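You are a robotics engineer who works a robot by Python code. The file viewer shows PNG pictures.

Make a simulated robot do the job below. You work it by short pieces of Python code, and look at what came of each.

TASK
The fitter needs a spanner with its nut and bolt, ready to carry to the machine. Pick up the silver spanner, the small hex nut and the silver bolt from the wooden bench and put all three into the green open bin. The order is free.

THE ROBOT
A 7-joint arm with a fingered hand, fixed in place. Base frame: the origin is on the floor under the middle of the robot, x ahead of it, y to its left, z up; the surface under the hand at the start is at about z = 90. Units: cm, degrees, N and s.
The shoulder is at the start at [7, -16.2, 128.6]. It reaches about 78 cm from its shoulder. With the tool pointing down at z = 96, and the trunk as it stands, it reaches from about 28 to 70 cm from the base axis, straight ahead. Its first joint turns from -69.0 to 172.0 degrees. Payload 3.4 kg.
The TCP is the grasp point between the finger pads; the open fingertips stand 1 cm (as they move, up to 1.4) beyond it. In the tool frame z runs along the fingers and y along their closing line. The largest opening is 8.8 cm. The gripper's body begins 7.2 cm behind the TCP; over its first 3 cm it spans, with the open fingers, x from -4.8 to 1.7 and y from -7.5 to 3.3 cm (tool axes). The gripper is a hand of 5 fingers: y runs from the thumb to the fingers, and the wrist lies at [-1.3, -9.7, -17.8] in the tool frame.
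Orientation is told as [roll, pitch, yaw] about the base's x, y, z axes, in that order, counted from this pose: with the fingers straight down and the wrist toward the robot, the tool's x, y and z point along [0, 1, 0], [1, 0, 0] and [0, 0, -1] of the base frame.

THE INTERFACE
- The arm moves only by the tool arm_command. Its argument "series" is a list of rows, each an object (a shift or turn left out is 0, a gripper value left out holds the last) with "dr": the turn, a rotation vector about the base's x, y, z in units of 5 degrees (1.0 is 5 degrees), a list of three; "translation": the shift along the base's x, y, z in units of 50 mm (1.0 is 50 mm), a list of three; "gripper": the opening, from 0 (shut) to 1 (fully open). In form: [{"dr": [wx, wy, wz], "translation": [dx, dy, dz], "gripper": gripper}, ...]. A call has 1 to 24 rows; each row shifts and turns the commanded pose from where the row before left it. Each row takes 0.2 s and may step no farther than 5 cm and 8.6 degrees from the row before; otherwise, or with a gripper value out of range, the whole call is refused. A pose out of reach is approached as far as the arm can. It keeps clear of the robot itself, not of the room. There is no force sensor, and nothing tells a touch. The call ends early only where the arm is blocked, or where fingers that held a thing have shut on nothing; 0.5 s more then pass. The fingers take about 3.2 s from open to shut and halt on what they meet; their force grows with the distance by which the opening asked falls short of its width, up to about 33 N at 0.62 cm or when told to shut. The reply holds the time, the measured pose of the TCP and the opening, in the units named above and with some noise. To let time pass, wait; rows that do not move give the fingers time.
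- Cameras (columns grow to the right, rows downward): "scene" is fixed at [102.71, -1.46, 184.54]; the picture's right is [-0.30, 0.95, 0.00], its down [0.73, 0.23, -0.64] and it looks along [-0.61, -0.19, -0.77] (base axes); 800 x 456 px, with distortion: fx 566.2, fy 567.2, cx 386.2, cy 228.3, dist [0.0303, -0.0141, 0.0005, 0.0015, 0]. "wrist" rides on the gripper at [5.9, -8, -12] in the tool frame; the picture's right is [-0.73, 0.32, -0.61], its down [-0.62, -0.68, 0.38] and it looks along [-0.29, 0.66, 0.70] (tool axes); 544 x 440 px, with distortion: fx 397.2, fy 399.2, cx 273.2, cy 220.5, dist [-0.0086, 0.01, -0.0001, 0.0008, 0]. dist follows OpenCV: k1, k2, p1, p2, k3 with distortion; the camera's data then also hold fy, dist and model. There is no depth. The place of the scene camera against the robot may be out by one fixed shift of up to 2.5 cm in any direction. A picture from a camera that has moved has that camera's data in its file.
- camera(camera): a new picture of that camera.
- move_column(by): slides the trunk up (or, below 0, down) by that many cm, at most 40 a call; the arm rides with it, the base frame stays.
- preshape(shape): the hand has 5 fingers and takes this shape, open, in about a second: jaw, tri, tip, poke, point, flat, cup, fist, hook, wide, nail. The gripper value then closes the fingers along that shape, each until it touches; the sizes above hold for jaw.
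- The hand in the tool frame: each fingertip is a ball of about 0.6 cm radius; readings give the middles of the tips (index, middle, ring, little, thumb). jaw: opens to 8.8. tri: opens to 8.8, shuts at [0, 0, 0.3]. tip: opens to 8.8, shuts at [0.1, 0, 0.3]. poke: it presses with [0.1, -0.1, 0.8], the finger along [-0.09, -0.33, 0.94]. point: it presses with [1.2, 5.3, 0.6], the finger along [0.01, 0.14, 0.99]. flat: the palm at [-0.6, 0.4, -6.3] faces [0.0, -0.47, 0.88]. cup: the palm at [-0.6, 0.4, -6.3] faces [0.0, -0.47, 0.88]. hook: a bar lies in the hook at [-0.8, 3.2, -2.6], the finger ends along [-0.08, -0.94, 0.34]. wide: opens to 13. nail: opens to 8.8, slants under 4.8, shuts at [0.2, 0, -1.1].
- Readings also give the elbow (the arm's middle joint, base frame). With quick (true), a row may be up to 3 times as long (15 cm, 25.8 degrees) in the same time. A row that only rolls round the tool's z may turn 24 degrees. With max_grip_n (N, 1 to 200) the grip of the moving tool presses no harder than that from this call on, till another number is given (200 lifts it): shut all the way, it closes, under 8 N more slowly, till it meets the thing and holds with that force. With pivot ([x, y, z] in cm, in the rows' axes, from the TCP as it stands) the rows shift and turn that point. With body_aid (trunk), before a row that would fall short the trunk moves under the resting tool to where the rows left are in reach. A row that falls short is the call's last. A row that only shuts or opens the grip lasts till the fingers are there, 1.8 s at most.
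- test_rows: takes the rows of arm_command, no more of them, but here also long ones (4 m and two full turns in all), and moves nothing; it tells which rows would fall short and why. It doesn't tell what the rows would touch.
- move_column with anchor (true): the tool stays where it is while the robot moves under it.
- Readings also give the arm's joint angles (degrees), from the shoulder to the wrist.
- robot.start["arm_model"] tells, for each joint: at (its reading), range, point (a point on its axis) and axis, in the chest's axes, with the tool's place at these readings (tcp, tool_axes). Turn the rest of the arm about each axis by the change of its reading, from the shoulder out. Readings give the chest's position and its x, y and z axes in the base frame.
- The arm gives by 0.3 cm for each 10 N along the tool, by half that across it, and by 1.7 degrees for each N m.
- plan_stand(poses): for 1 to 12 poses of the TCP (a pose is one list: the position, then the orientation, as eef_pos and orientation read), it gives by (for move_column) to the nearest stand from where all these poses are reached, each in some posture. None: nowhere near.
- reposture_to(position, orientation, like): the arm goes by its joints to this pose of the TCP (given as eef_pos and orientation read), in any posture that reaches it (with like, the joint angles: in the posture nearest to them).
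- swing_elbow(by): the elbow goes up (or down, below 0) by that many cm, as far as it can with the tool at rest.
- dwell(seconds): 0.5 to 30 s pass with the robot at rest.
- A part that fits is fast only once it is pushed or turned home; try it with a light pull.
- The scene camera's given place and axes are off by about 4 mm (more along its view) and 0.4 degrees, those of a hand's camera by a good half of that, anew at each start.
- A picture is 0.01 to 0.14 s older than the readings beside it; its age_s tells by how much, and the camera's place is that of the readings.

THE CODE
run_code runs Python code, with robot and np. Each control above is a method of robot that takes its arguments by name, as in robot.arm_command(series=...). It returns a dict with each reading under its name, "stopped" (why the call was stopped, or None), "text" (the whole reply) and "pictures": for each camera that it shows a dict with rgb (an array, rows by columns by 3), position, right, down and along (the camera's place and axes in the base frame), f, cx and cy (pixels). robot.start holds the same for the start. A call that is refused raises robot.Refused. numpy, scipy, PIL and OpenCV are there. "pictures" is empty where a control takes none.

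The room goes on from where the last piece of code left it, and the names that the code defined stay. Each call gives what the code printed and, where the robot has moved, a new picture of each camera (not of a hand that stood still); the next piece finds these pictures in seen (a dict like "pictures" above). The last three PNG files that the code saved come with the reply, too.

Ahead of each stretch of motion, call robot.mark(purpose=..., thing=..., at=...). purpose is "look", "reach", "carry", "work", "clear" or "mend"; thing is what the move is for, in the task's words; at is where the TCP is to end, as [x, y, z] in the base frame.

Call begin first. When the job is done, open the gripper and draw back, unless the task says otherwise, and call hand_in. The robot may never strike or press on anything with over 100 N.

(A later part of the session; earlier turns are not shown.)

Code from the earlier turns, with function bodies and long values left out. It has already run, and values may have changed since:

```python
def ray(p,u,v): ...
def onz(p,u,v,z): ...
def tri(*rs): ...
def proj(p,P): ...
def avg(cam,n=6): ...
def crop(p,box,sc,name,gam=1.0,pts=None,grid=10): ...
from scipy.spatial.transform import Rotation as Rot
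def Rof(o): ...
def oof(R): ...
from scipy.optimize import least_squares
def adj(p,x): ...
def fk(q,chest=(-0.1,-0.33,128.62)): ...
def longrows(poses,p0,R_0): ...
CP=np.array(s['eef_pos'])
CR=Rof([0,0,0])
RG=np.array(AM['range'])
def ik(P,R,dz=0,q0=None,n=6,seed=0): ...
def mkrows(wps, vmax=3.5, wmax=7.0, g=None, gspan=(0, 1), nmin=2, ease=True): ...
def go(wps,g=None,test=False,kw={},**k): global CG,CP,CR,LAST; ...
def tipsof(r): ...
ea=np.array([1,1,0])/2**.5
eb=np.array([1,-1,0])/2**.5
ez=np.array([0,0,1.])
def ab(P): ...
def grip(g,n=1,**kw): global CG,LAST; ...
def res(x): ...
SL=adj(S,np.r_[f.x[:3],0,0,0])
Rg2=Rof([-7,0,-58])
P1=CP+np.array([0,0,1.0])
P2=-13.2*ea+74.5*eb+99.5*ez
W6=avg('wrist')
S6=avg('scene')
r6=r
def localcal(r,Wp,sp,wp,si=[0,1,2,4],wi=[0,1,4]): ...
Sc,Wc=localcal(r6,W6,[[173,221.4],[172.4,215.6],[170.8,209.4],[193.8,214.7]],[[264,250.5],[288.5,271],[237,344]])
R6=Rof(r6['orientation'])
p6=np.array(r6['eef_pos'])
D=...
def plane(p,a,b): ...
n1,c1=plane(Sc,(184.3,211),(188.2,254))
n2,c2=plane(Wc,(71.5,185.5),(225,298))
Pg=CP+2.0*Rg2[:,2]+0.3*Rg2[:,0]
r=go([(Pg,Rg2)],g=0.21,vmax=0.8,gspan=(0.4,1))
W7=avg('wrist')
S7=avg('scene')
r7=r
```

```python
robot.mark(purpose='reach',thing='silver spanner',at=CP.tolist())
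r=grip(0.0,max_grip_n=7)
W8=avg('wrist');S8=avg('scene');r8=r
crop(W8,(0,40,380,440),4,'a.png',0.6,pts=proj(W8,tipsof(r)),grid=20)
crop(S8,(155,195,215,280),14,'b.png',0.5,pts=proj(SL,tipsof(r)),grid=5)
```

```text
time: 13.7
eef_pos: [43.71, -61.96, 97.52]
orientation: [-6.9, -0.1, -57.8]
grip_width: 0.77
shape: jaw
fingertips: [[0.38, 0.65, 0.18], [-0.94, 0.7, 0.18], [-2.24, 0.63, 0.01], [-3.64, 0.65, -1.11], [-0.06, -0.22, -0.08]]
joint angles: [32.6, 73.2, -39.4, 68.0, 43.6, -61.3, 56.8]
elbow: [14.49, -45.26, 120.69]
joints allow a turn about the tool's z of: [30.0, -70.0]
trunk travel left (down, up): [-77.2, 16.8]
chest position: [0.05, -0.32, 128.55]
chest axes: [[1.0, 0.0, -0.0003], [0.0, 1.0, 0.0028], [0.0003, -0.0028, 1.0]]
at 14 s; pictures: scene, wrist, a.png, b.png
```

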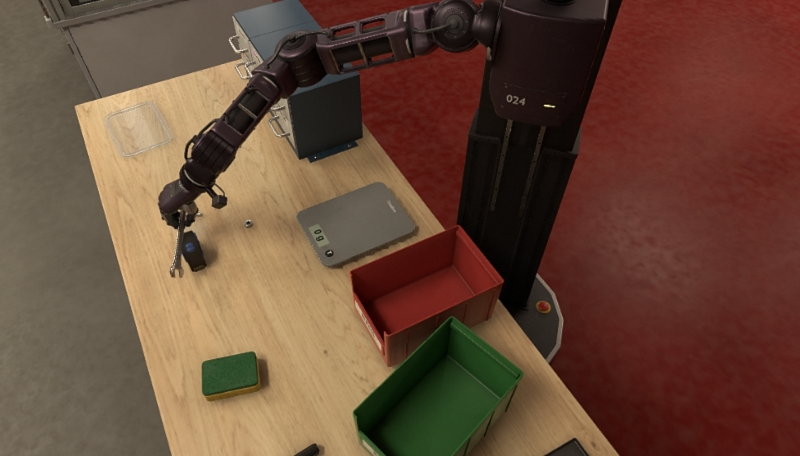

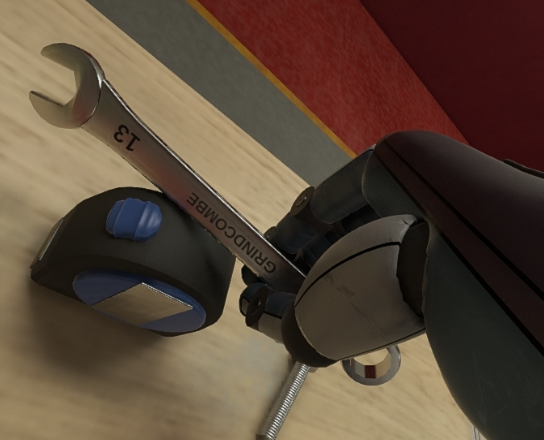

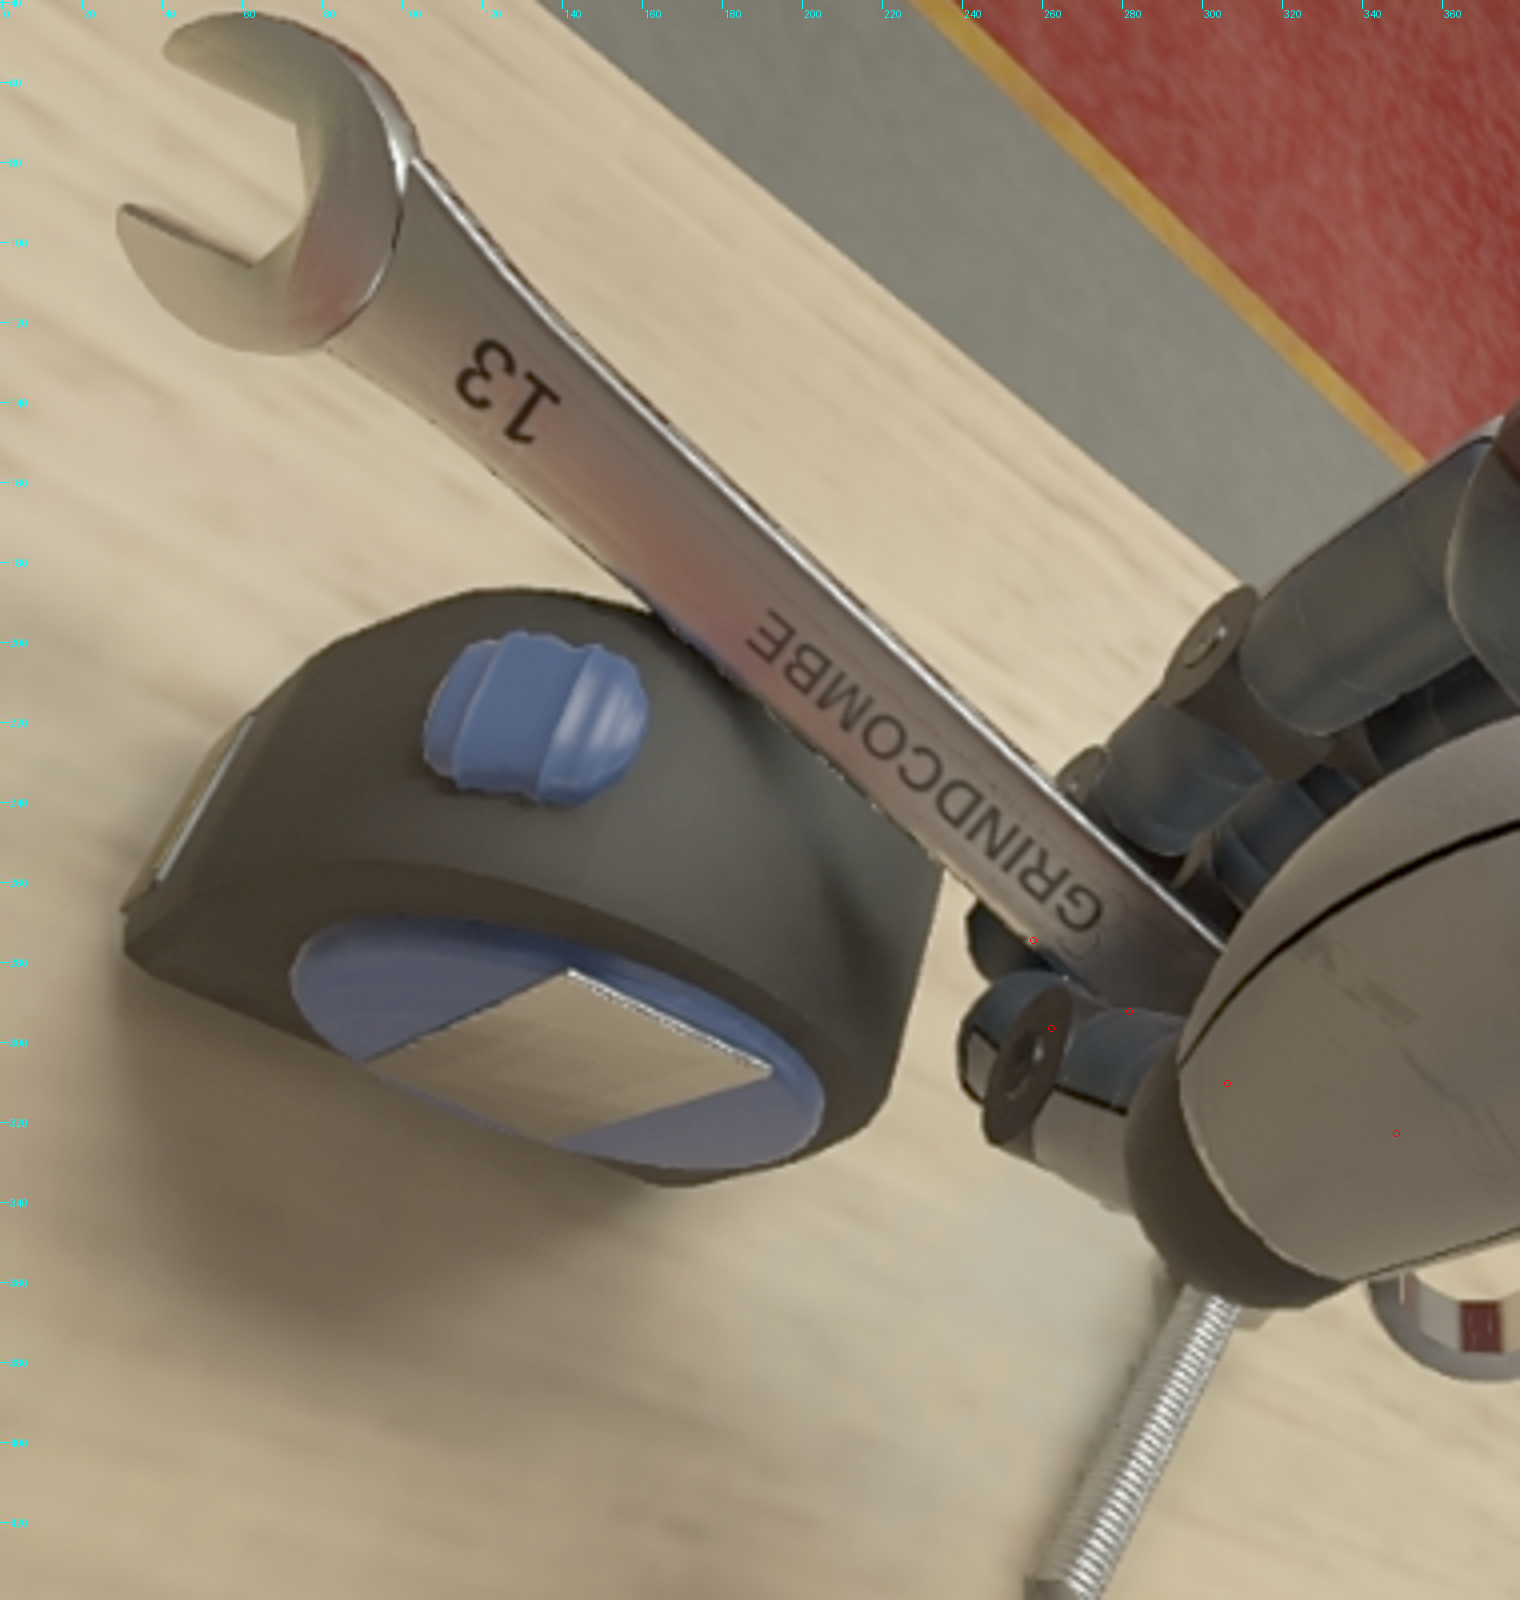

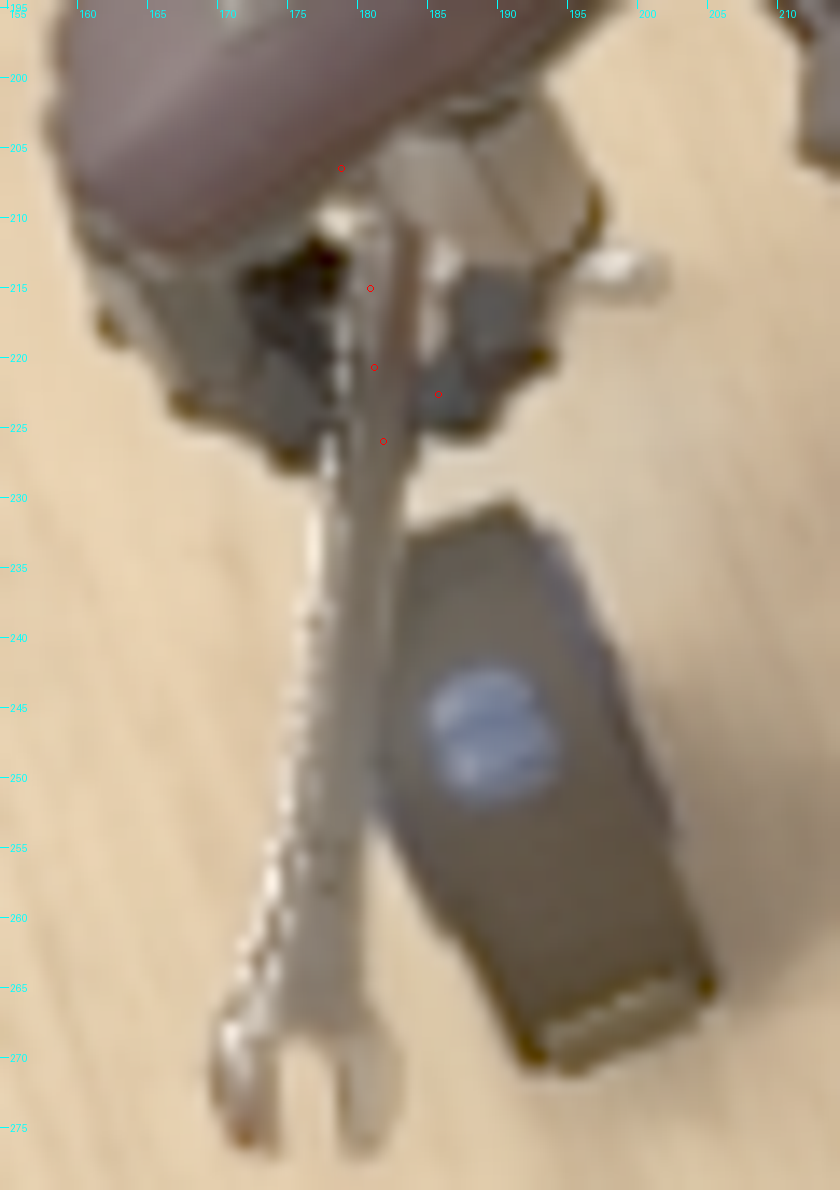

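```python
Sc,Wc=localcal(r7,W7,[[178.7,227],[177.6,221],[177,215],[192,222.2]],[[259.5,260],[286,279],[244.5,321]])
R8=Rof(r8['orientation']);p8=np.array(r8['eef_pos'])
# planar model of the spanner from W7 (top plane known), then PnP in W8
Pa=-13.28*ea+74.5*eb+97.9*ez;Pb=-6.52*ea+76.04*eb+96.95*ez
ex=(Pb-Pa)/np.linalg.norm(Pb-Pa);ey=np.cross(ex,ez);ey/=np.linalg.norm(ey);en=np.cross(ex,ey);RS=np.stack([ex,ey,en],1)
def onpl(p,u,v,off=0):
    o,d=ray(p,u,v);return (o+d*((Pa+off*en-o)@en)/(d@en)-Pa)@RS
F={'jc1':((23.5,96.5),(74,71),-0.1),'jc2':((3,128.3),(62.5,106),-0.1),'1a':((109,169),(139,137.5),0),'1b':((101,178.5),(132.5,150),0),'E1':((170,219.5),(192,192),0),'E2':((165,227),(186,201.5),0),'O':((204.3,249.3),(219.7,224),0),'D':((224,264),(239,240),0),'G':((254,285.5),(269.5,267.3),0),'sh1':((60.5,112.5),(103,79),0.05),'sh2':((25,152),(81.5,126),0.05)}
M=np.array([onpl(Wc,*a,o) for a,b,o in F.values()]);U=np.array([b for a,b,o in F.values()]);print(M)
def pnp(Wp,M,U,Rt,pt,x0):
    def res(x): return (proj(Wp,(M@Rot.from_rotvec(x[:3]).as_matrix().T+x[3:])@Rt.T+pt)-U).ravel()
    f=least_squares(res,x0);return f
for roll in (-0.8,-0.3,-1.2):
    f=pnp(Wc,M,U,R8,p8,[roll,0,0.15,0,0.7,-0.7]);print(Rot.from_rotvec(f.x[:3]).as_euler('xyz',degrees=True),f.x[3:],f.cost)
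n1,c1=plane(Sc,(182,212),(176.8,258));n2,c2=plane(Wc,(127,137),(269.5,266.3))
for x in (-3,0,3,7):
    P=np.linalg.solve(np.array([n1,n2,R8[:,0]]),[c1,c2,R8[:,0]@p8+x]);print(ab(P),(P-p8)@R8)
print('thumb',(tri(ray(Sc,186.5,222.8),ray(Wc,255,298.5))[0]-p8)@R8)
crop(W8,(215,200,345,340),9,'a.png',0.45,pts=proj(W8,tipsof(r8)))
```

```text
[ 0.14  0.01 -0.08 -0.   -0.    0.01  0.01  0.03  0.08] 2.8775079507383223
[[10.89  0.2  -0.1 ]
 [10.47 -1.13 -0.1 ]
 [ 7.61  0.09 -0.  ]
 [ 7.58 -0.4  -0.  ]
 [ 5.   -0.02  0.  ]
 [ 4.99 -0.39 -0.  ]
 [ 3.39 -0.14  0.  ]
 [ 2.47 -0.12  0.  ]
 [ 1.02 -0.07  0.  ]
 [ 9.93  0.71  0.05]
 [ 9.64 -1.25  0.05]]
[-63.39  -7.45  11.98] [-0.28  0.07 -1.34] 12.698032024533378
[-63.39  -7.45  11.98] [-0.28  0.07 -1.34] 12.698032024546718
[-63.39  -7.45  11.98] [-0.28  0.07 -1.34] 12.698032024548674
[-15.64  74.04  99.21] [-3.   -0.06 -1.34]
[-12.95  75.34  98.25] [ 0.    0.61 -0.74]
[-10.27  76.64  97.3 ] [ 3.    1.29 -0.14]
[-6.69 78.37 96.03] [7.   2.18 0.66]
thumb [ 0.   -0.24  0.23]
at 14 s; pictures: a.png
```

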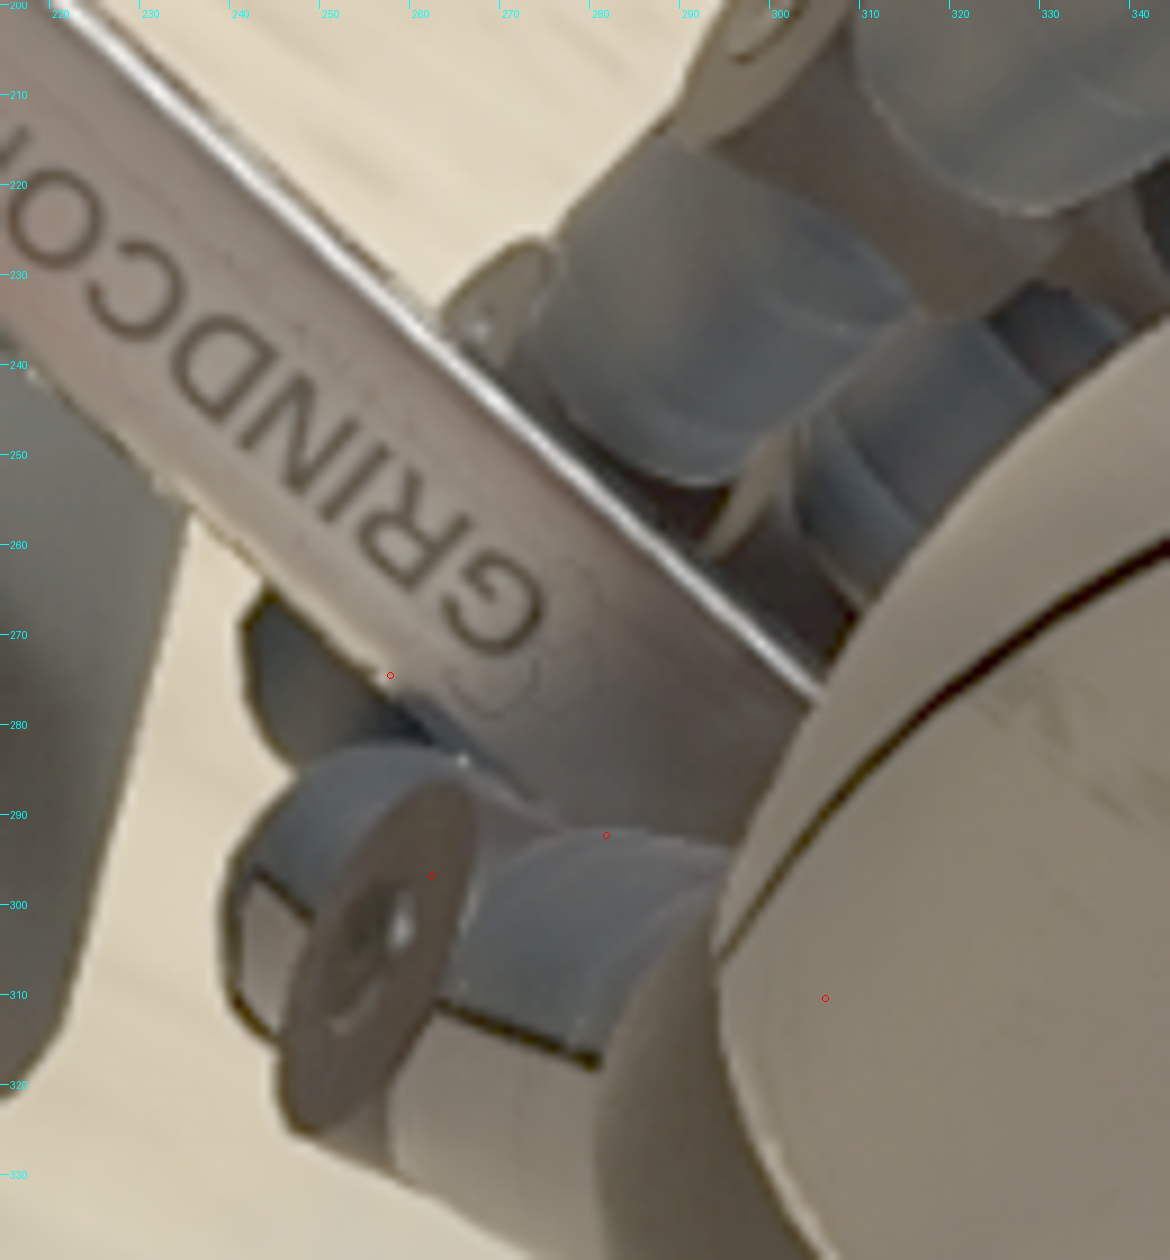

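```python
robot.mark(purpose='carry',thing='silver spanner',at=(CP+[0,0,0.5]).tolist())
r=go([(CP+[0,0,0.5],CR)],vmax=0.25)
W9=avg('wrist');S9=avg('scene');r9=r
crop(W9,(0,20,420,440),3,'a.png',0.6,pts=np.r_[U,proj(W9,tipsof(r))],grid=20)
crop(S9,(155,195,215,280),12,'b.png',0.5,pts=proj(SL,tipsof(r)),grid=5)
```

```text
2 rows time: 14.6
eef_pos: [43.56, -61.95, 98.08]
orientation: [-6.8, -0.2, -58.0]
grip_width: 0.65
shape: jaw
fingertips: [[0.51, 0.77, 0.22], [-0.89, 0.46, 0.19], [-2.28, 0.48, 0.05], [-3.64, 0.65, -1.11], [0.08, -0.24, -0.01]]
joint angles: [32.8, 73.7, -39.3, 68.6, 43.8, -61.8, 56.8]
elbow: [14.71, -45.61, 121.12]
joints allow a turn about the tool's z of: [30.0, -70.0]
trunk travel left (down, up): [-77.2, 16.8]
chest position: [0.05, -0.32, 128.54]
chest axes: [[1.0, 0.0, -0.0003], [0.0, 1.0, 0.0028], [0.0003, -0.0028, 1.0]]
at 15 s; pictures: scene, wrist, a.png, b.png
```

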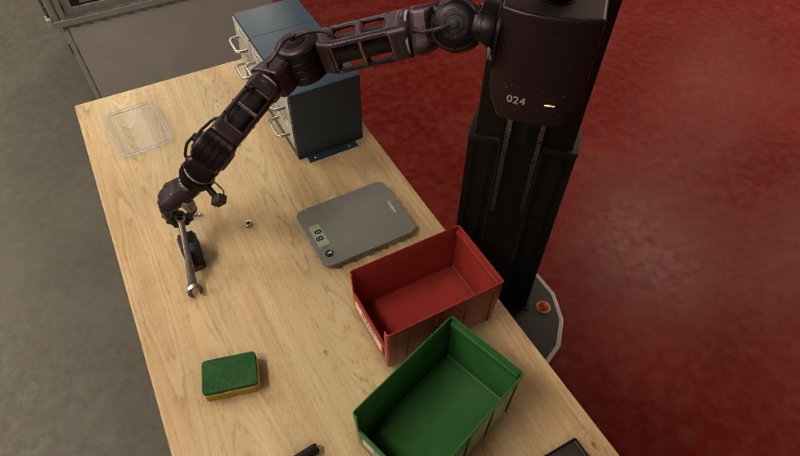

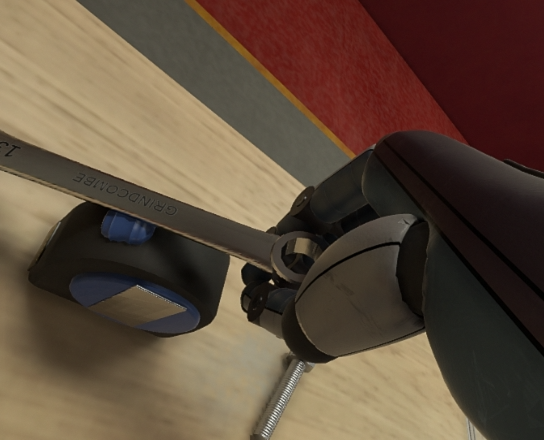

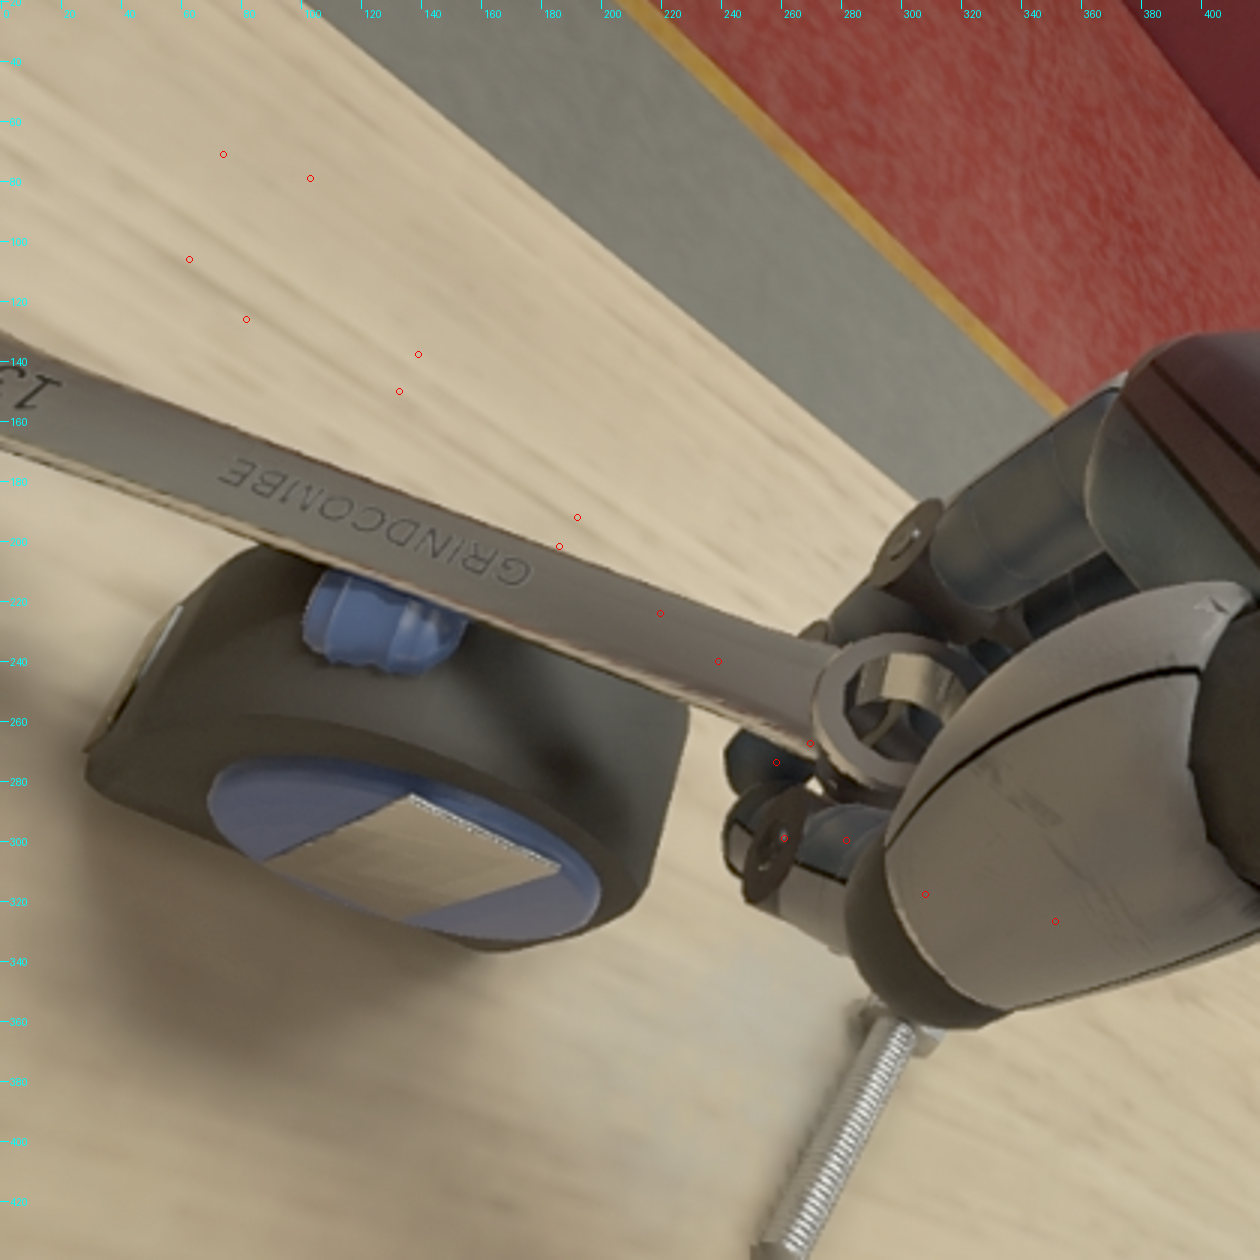

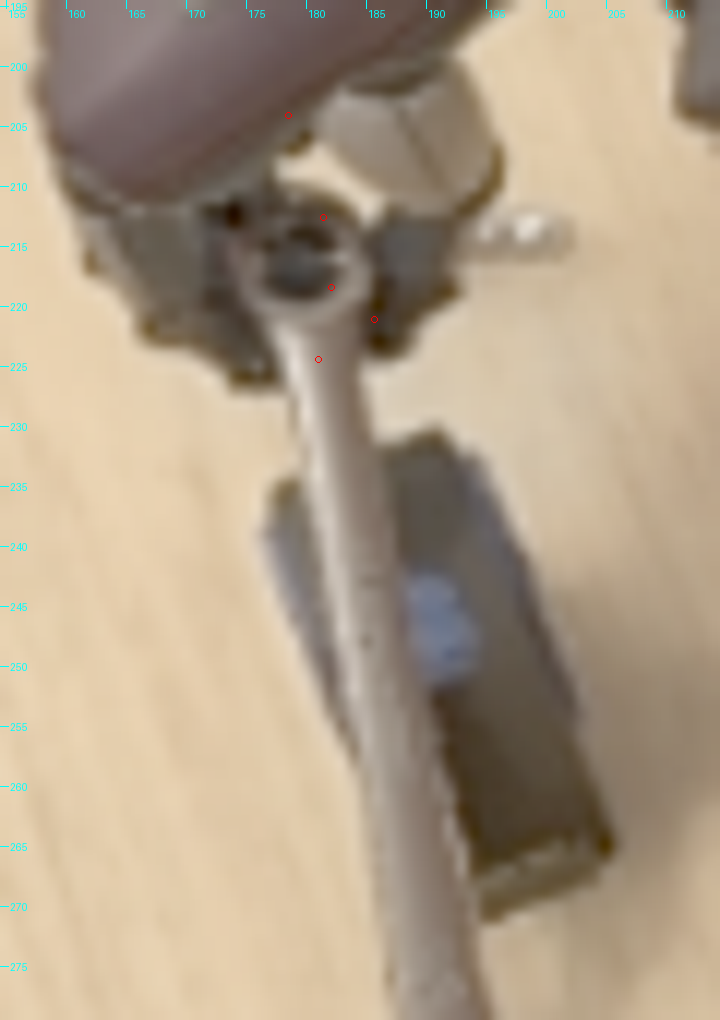

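```python
W10=avg('wrist');S10=avg('scene',10)
crop(S10,(155,195,235,310),10,'b.png',0.8,grid=5)
crop(W10,(0,120,340,350),5,'a.png',0.5,grid=20)
R9=Rof(r9['orientation']);p9=np.array(r9['eef_pos'])
ks=list(F);U9={'1a':(20,146),'1b':(9,155.5),'E1':(80,172),'E2':(72,179),'O':(116.5,189.5),'D':(137,197),'G':(170,210)}
f=pnp(W10,M[[ks.index(k) for k in U9]],np.array(list(U9.values())),R9,p9,[0,-0.3,0,3,0.7,0]);print(Rot.from_rotvec(f.x[:3]).as_euler('xyz',degrees=True),f.x[3:],f.cost)
n1,c1=plane(Sc,(181,224),(191.3,278));n2,c2=plane(W10,(5,150),(260,247))
for x in (-1,0,1,3,7,12,14):
    P=np.linalg.solve(np.array([n1,n2,R9[:,0]]),[c1,c2,R9[:,0]@p9+x]);print(ab(P),(P-p9)@R9,proj(Sc,P))
P,e=tri(ray(Sc,179.8,216),ray(W10,298,256));print(ab(P),(P-p9)@R9,e)
```

```text
[ -0.84 -23.94  -4.61] [3.74 1.47 0.9 ] 8.126105958918048
[-13.7   74.88 101.33] [-1.    0.44 -3.16] [[177.83 207.72]]
[-12.81  75.1  100.62] [ 0.    0.44 -2.55] [[178.94 213.5 ]]
[-11.91  75.32  99.9 ] [ 1.    0.45 -1.95] [[180.04 219.27]]
[-10.12  75.75  98.47] [ 3.    0.47 -0.75] [[182.26 230.84]]
[-6.53 76.62 95.61] [7.   0.49 1.65] [[186.68 253.99]]
[-2.05 77.7  92.04] [12.    0.53  4.66] [[192.2  282.98]]
[-0.26 78.13 90.61] [14.    0.55  5.86] [[194.4 294.6]]
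[-12.05  75.13 100.65] [ 0.74  0.3  -2.67] [0.0, 0.0]
at 15 s; pictures: b.png, a.png
```

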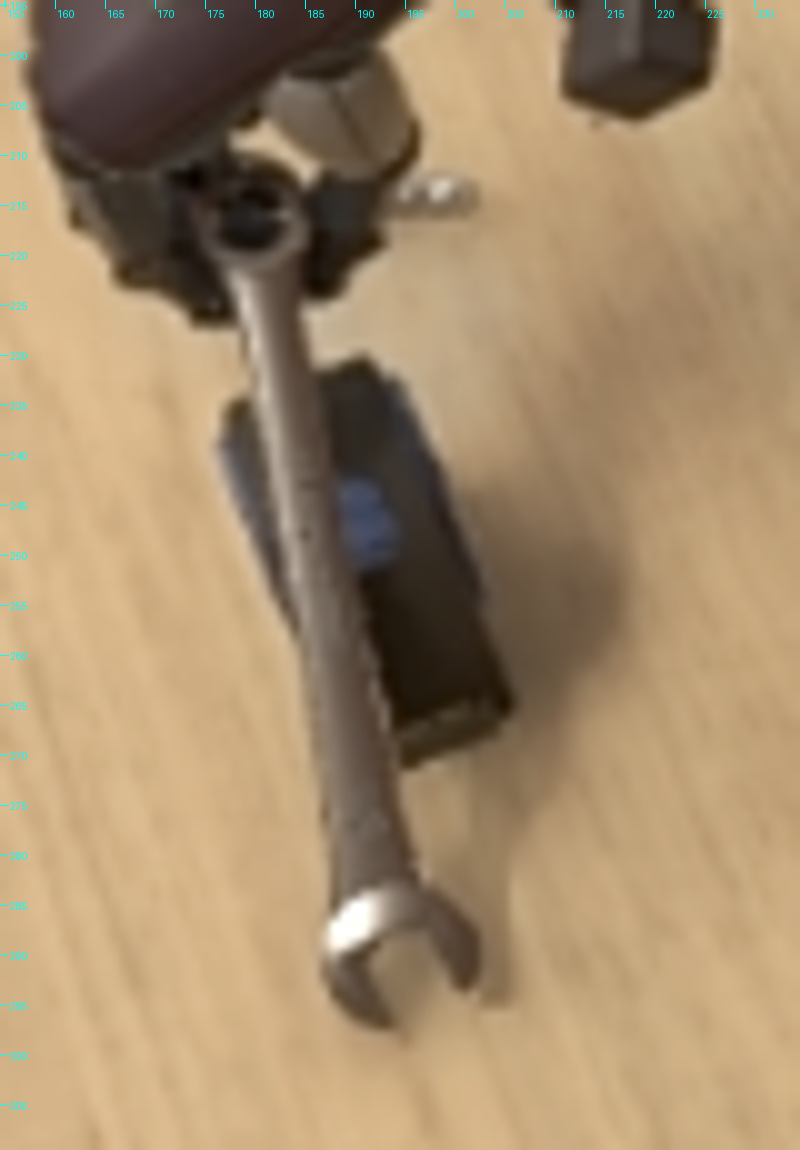

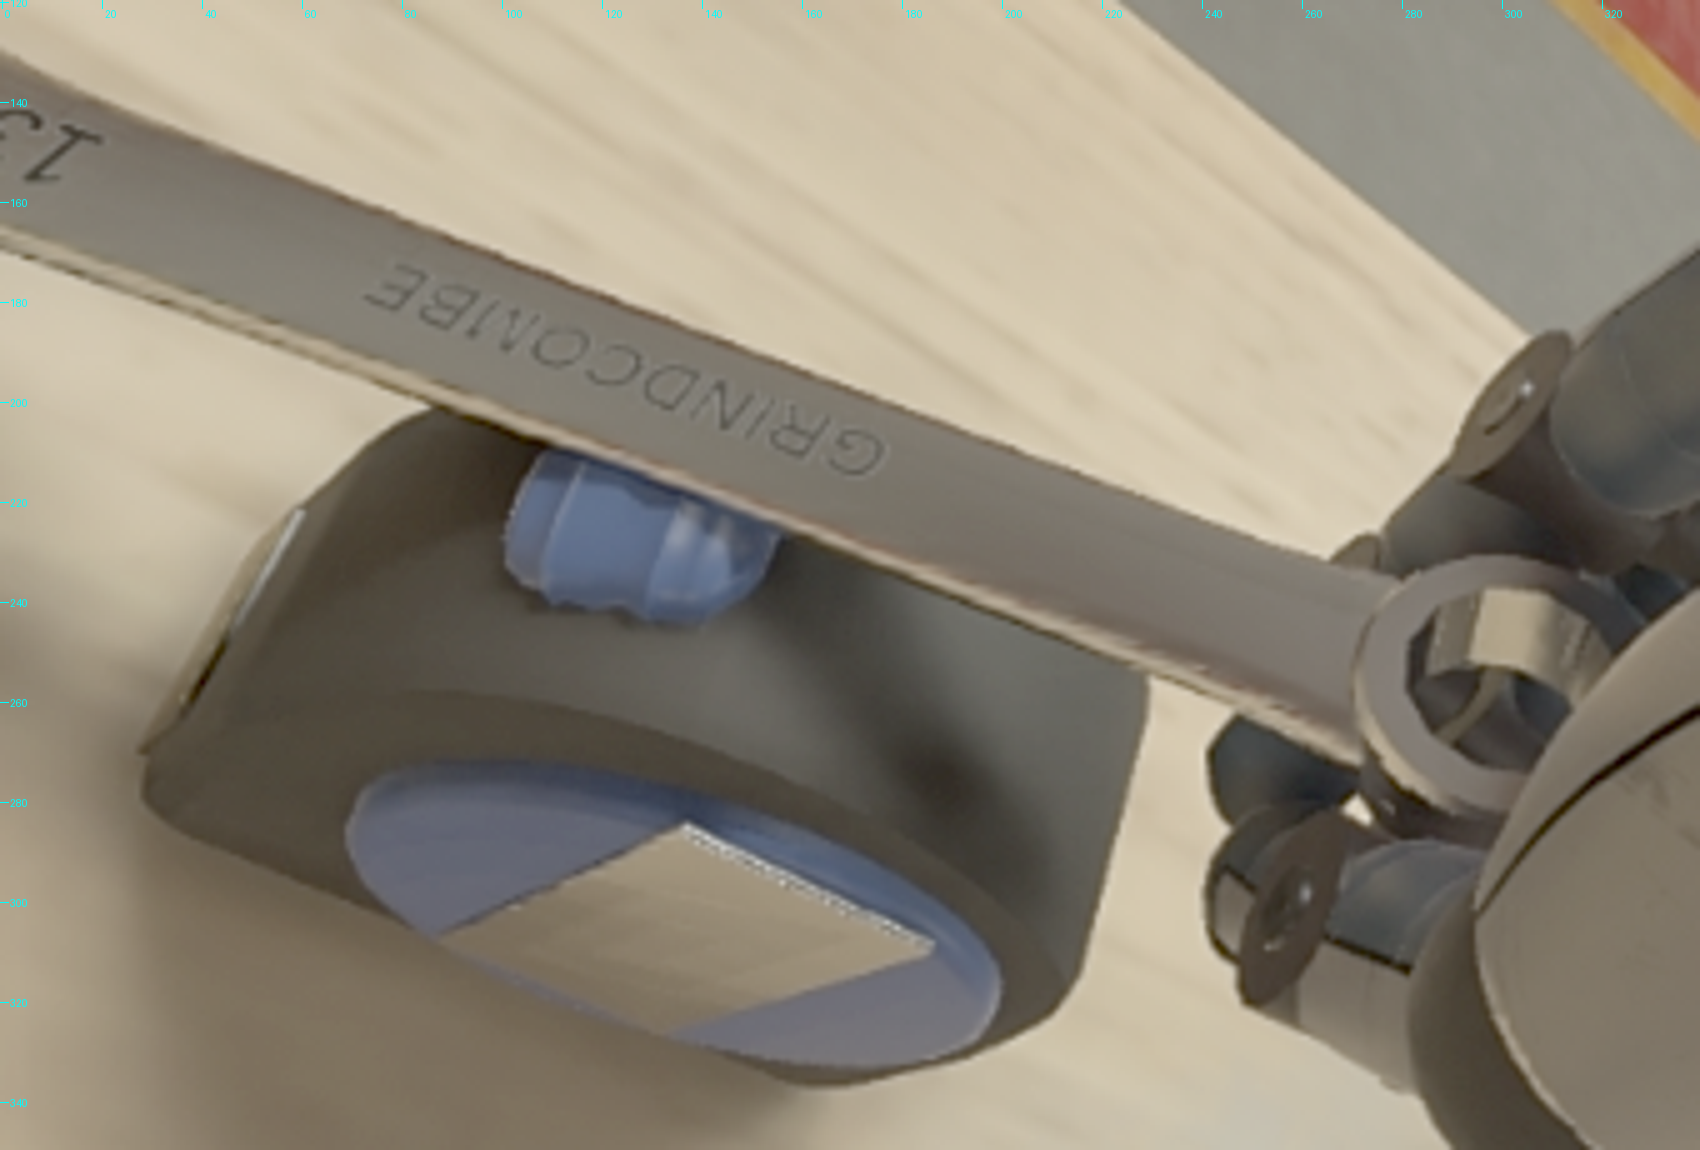

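```python
A1=-11.91*ea+75.32*eb+99.9*ez;A2=-2.05*ea+77.7*eb+92.04*ez
sv=(A2-A1)/np.linalg.norm(A2-A1);bb=np.cross(sv,ez);bb/=np.linalg.norm(bb);nv=np.cross(bb,sv)
ringtop=-12.05*ea+75.13*eb+100.65*ez
RC=A1+sv*((ringtop-A1)@sv)-0.17*nv
print(sv,bb,nv,ab(RC),(ringtop-A1)@nv,(ringtop-A1)@bb)
def Rflat(rho,phi):
    rho,phi=np.radians([rho,phi]);y=np.cos(rho)*nv+np.sin(rho)*bb;z0=np.cos(rho)*bb-np.sin(rho)*nv
    z=np.cos(phi)*z0+np.sin(phi)*sv;return np.stack([np.cross(y,z),y,z],1)
NK=RC+1.7*sv
print(oof(Rflat(90,31)),(NK-p9)@R9)
for rho,phi in[(30,31),(20,31),(10,31),(20,45),(10,45),(20,15)]:
    R=Rflat(rho,phi)
    q,e,m,el=ik(NK,R,0,q0=r9['joint angles'],n=1)
    print(rho,phi,oof(R),'q',q,e,m,'elbow',ab(el),'wrist',ab(NK+R@[-1.3,-9.7,-17.8]),'cam',ab(NK+R@[5.9,-8,-12]))
    go([(NK,CR),(NK,R)],test=True,vmax=1)
```

```text
[ 0.67  0.41 -0.61] [ 0.52 -0.85  0.  ] [0.52 0.32 0.79] [-12.47  75.18 100.13] 0.48217163513472544 -0.15184594499437046
[ -6.77  -0.   -58.57] [ 1.86  0.46 -1.24]
30 31 [-26.17 -43.2  -11.88] q [ -5.23  77.79 -30.73  79.23 -51.76 -39.49 126.47] 0.0 41.5 elbow [-26.46  38.75 120.57] wrist [-15.62  56.44 104.52] cam [-8.54 60.15 99.57]
13 every row is in reach
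fingertips at the last pose, as now bent (base frame): [[46.5, -60.9, 99.4], [45.7, -62.0, 99.7], [44.8, -63.0, 100.2], [43.8, -63.5, 101.6], [45.5, -61.0, 99.0]]
20 31 [-35.18 -47.97   0.71] q [-15.2   56.75   5.94  73.01 -95.08 -21.1  135.17] 0.0 36.8 elbow [-26.09  33.64 111.86] wrist [-17.53  56.45 102.13] cam [-10.21  60.03  97.44]
14 every row is in reach
fingertips at the last pose, as now bent (base frame): [[46.4, -60.8, 99.4], [45.7, -61.9, 99.8], [44.9, -63.0, 100.4], [43.9, -63.4, 101.7], [45.5, -61.0, 99.0]]
10 31 [-46.37 -51.12  15.37] q [ -10.58   63.02  -11.48   63.94 -108.12  -37.97  154.2 ] 0.01 17.8 elbow [-25.78  35.76 113.93] wrist [-19.48  56.98  99.84] cam [-11.94  60.38  95.38]
16 every row is in reach
fingertips at the last pose, as now bent (base frame): [[46.4, -60.7, 99.4], [45.8, -61.9, 99.9], [45.1, -62.9, 100.6], [44.0, -63.3, 101.8], [45.6, -61.1, 99.0]]
20 45 [-21.18 -47.97   0.71] q [-12.59  54.04  15.59  65.05   4.85  17.49  36.79] 0.0 53.4 elbow [-25.36  33.61 111.01] wrist [-21.25  58.38 103.32] cam [-12.95  60.02  99.21]
15 every row is in reach
fingertips at the last pose, as now bent (base frame): [[46.4, -60.7, 99.5], [45.9, -62.0, 99.7], [45.3, -63.3, 100.1], [44.4, -64.1, 101.3], [45.5, -61.0, 99.0]]
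10 45 [-32.37 -51.12  15.37] q [ -4.86  48.23  22.49  55.   -18.68  33.89  43.86] 0.0 47.1 elbow [-22.69  33.9  108.79] wrist [-22.94  59.11 101.42] cam [-14.61  60.42  97.25]
16 every row is in reach
fingertips at the last pose, as now bent (base frame): [[46.3, -60.6, 99.5], [45.9, -61.9, 99.8], [45.5, -63.2, 100.3], [44.6, -63.9, 101.5], [45.5, -61.0, 99.0]]
20 15 [-51.18 -47.97   0.71] q [ -3.05  66.57 -26.97  74.99 -63.17 -51.   111.82] 0.0 30.0 elbow [-24.94  37.38 115.13] wrist [-13.17  55.31 100.04] cam [-7.45 60.9  95.11]
15 every row is in reach
fingertips at the last pose, as now bent (base frame): [[46.5, -60.9, 99.4], [45.6, -61.8, 100.0], [44.6, -62.6, 100.7], [43.5, -62.5, 102.1], [45.6, -61.0, 99.0]]
at 15 s; pictures: scene, wrist
```

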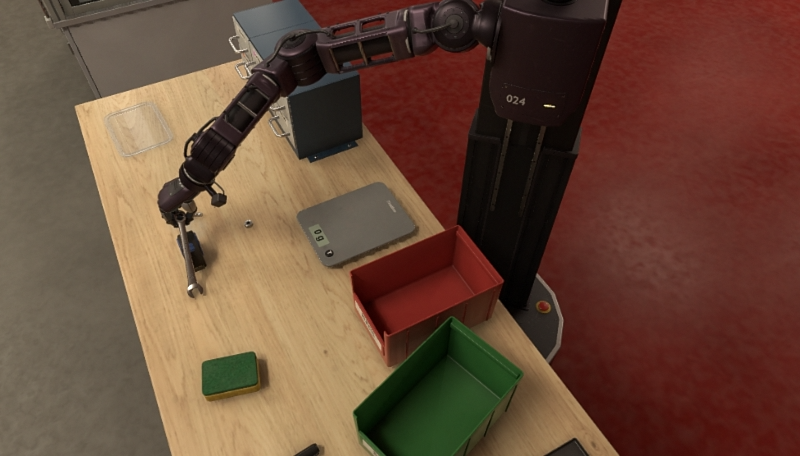

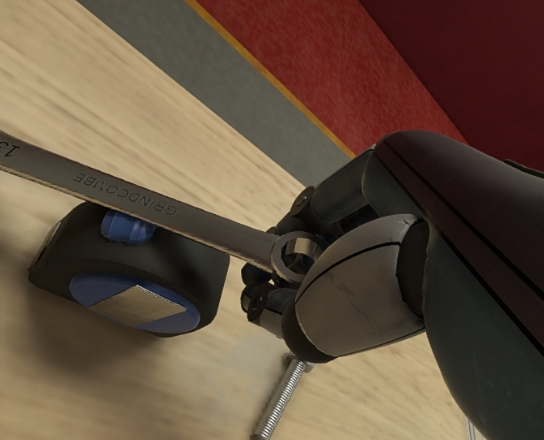

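```python
def swivel(pts):
    sh,el,wr=pts[1],pts[3],pts[5];u=(wr-sh)/np.linalg.norm(wr-sh);h=np.cross(u,ez);h/=np.linalg.norm(h);v=np.cross(h,u)
    return np.degrees(np.arctan2((el-sh)@v,(el-sh)@h))
def iks(P,R,sw,dz,q0):
    ch=np.array([-0.1,-0.33,128.62+dz])
    def r(q):
        p,Rr,pts=fk(q,ch);return np.r_[p-P,Rot.from_matrix(Rr@R.T).as_rotvec(degrees=True)*0.5,0.05*(swivel(pts)-sw)]
    f=least_squares(r,np.clip(q0,RG[:,0]+1,RG[:,1]-1),bounds=(RG[:,0],RG[:,1]),max_nfev=60)
    return f.x,round(float(np.linalg.norm(f.fun)),2),fk(f.x,ch)[2]
def cabd(pts):
    L=np.r_[np.linspace(pts[1],pts[3],20),np.linspace(pts[3],pts[4],5),np.linspace(pts[4],pts[5],15)];Q=ab(L)
    lo=np.array([-70,27.5,90]);hi=np.array([-28,45,108.3])
    return round(float(np.linalg.norm(Q-np.clip(Q,lo,hi),axis=1).min()),1)
print(swivel(fk(r9['joint angles'])[2]))
for sw,dz in[(0,0),(30,0),(50,0),(0,7)]:
  for phi in (31,):
    q=np.array(r9['joint angles'])
    for rho in (90,70,50,30,20,12):
        q,e,pts=iks(NK,Rflat(rho,phi),sw,dz,q)
        if rho in(90,50,20,12): print(sw,dz,phi,rho,q.round(),e,ab(pts[3]).round(),cabd(pts))
ul=np.array([0.892,-0.452,0]);ur=np.cross(ul,ez)
def Rrel(tilt,roll=33,az=0):
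    u=Rot.from_euler('z',az,degrees=True).apply(ul);rr=np.cross(u,ez);t=np.radians(tilt);ro=np.radians(roll);phi=np.radians(31)
    s_=np.cos(t)*u-np.sin(t)*ez;dn=np.cross(s_,rr)
    y=np.cos(ro)*rr+np.sin(ro)*dn;z0=np.cos(ro)*dn-np.sin(ro)*rr;z=np.cos(phi)*z0+np.sin(phi)*s_
    return np.stack([np.cross(y,z),y,z],1)
for sw in (20,50,80):
  for roll in (33,15):
    q,e,pts=iks(np.array([61.8,-1.9,96.5]),Rrel(22,roll),sw,0,np.array([80,20,-80,45,60,-55,130.]));print(sw,roll,oof(Rrel(22,roll)),q.round(),e,pts[3],pts[5])
```

```text
-2.491976634976875
0 0 31 90 [ 48.  73. -56.  65.  47. -61.  58.] 0.0 [-20.  44. 122.] 15.8
0 0 31 50 [-10.  70.  -5.  84.  -6. -38.  77.] 0.0 [-26.  38. 118.] 7.7
0 0 31 20 [-16.  62.  -2.  73. -87. -27. 135.] 0.0 [-27.  35. 114.] 2.8
0 0 31 12 [ -13.   60.   -4.   66. -111.  -33.  153.] 0.0 [-26.  35. 113.] 2.5
30 0 31 90 [  97.   72. -129.   65.   65.  -47.   70.] 0.0 [-18.  45. 128.] 21.6
30 0 31 50 [ 59.  84. -97.  84. -11. -41. 111.] 0.0 [-25.  41. 125.] 13.5
30 0 31 20 [  3.  77. -44.  73. -69. -46. 141.] 0.0 [-26.  39. 120.] 6.4
30 0 31 12 [  3.  74. -45.  66. -84. -50. 150.] 0.0 [-25.  39. 118.] 5.0
50 0 31 90 [ 107.   68. -147.   64.   71.  -42.   73.] 0.49 [-17.  46. 130.] 23.6
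50 0 31 50 [ 101.   80. -147.   84.  -12.  -42.  123.] 0.48 [-23.  43. 128.] 15.4
50 0 31 20 [  57.   79. -115.   73.  -58.  -57.  148.] 0.0 [-23.  42. 123.] 9.6
50 0 31 12 [  42.   77. -100.   66.  -69.  -61.  153.] 0.0 [-23.  42. 121.] 8.1
0 7 31 90 [ 40.  65. -52.  55.  43. -53.  58.] 0.0 [-18.  43. 125.] 19.1
0 7 31 50 [  0.  63. -19.  72. -20. -32.  89.] 0.0 [-24.  38. 121.] 10.4
0 7 31 20 [  -1.   55.  -17.   54. -107.  -34.  154.] 0.0 [-23.  36. 117.] 6.3
0 7 31 12 [   4.   53.  -20.   43. -125.  -43.  167.] 0.0 [-21.  36. 116.] 6.4
20 33 [   5.28   30.33 -130.55] [  84.   -1. -113.   37.   99.  -77.  172.] 0.0 [ 37.53 -13.05 124.15] [ 59.27  -0.41 116.57]
20 15 [   8.3    13.88 -122.6 ] [  86.  -13. -142.   26.  121.  -81.  161.] 2.87 [ 36.5   -7.57 124.48] [ 58.81   3.31 115.88]
50 33 [   5.28   30.33 -130.55] [  91.   -6. -141.   37.  129.  -68.  167.] 0.0 [ 37.54 -11.13 126.72] [ 59.27  -0.41 116.57]
50 15 [   8.3    13.88 -122.6 ] [  86.  -14. -147.   25.  125.  -81.  160.] 2.32 [ 36.35  -7.1  124.38] [ 58.9    3.41 115.96]
80 33 [   5.28   30.33 -130.55] [  92.   -8. -147.   37.  135.  -66.  166.] 1.18 [ 37.48 -10.62 127.21] [ 59.23  -0.41 116.6 ]
80 15 [   8.3    13.88 -122.6 ] [  87.  -14. -147.   25.  125.  -81.  160.] 2.62 [ 36.37  -7.13 124.45] [ 58.9    3.4  116.01]
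at 15 s; pictures: none, as the robot has not moved
```

```python
Ra=Rflat(55,31);Pa_=RC+0.9*sv-0.2*Ra[:,2]
robot.mark(purpose='mend',thing='silver spanner',at=NK.tolist())
r=grip(0.44,max_grip_n=200)
Rm=Rflat(80,31)
r=go([(RC+0.8*sv-0.2*Rm[:,2],Rm),(Pa_,Ra)],vmax=0.7,wmax=6)
W11=avg('wrist');S11=avg('scene');r11=r
crop(S11,(150,185,235,310),9,'b.png',0.6,grid=5,pts=proj(SL,tipsof(r)))
crop(W11,(60,120,400,400),4,'a.png',0.5,grid=20,pts=proj(W11,np.r_[tipsof(r),[RC+0.17*nv+t*sv for t in(0,1.7,5,8)]]))
```

```text
time: 16.0
eef_pos: [43.56, -61.94, 98.09]
orientation: [-6.8, -0.2, -58.0]
grip_width: 3.78
shape: jaw
fingertips: [[0.58, 2.41, 0.34], [-1.04, 2.48, 0.32], [-2.33, 2.61, -0.02], [-3.58, 2.86, -1.01], [0.0, -2.49, 0.21]]
joint angles: [32.8, 73.7, -39.3, 68.6, 43.8, -61.8, 56.8]
elbow: [14.71, -45.61, 121.12]
joints allow a turn about the tool's z of: [30.0, -70.0]
trunk travel left (down, up): [-77.2, 16.8]
chest position: [0.05, -0.31, 128.55]
chest axes: [[1.0, 0.0, -0.0003], [0.0, 1.0, 0.0027], [0.0003, -0.0027, 1.0]]
10 rows time: 18.5
eef_pos: [45.05, -61.39, 100.04]
orientation: [-12.5, -26.8, -35.4]
grip_width: 3.84
shape: jaw
fingertips: [[0.58, 2.41, 0.34], [-1.04, 2.48, 0.32], [-2.33, 2.61, -0.02], [-3.58, 2.86, -1.01], [-0.01, -2.63, 0.18]]
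joint angles: [13.2, 84.1, -41.8, 86.6, 1.7, -41.8, 93.5]
elbow: [10.21, -46.74, 124.35]
joints allow a turn about the tool's z of: [50.0, -30.0]
trunk travel left (down, up): [-77.2, 16.8]
chest position: [0.02, -0.31, 128.55]
chest axes: [[1.0, 0.0, -0.0001], [0.0, 1.0, 0.0027], [0.0001, -0.0027, 1.0]]
at 18 s; pictures: scene, wrist, b.png, a.png
```

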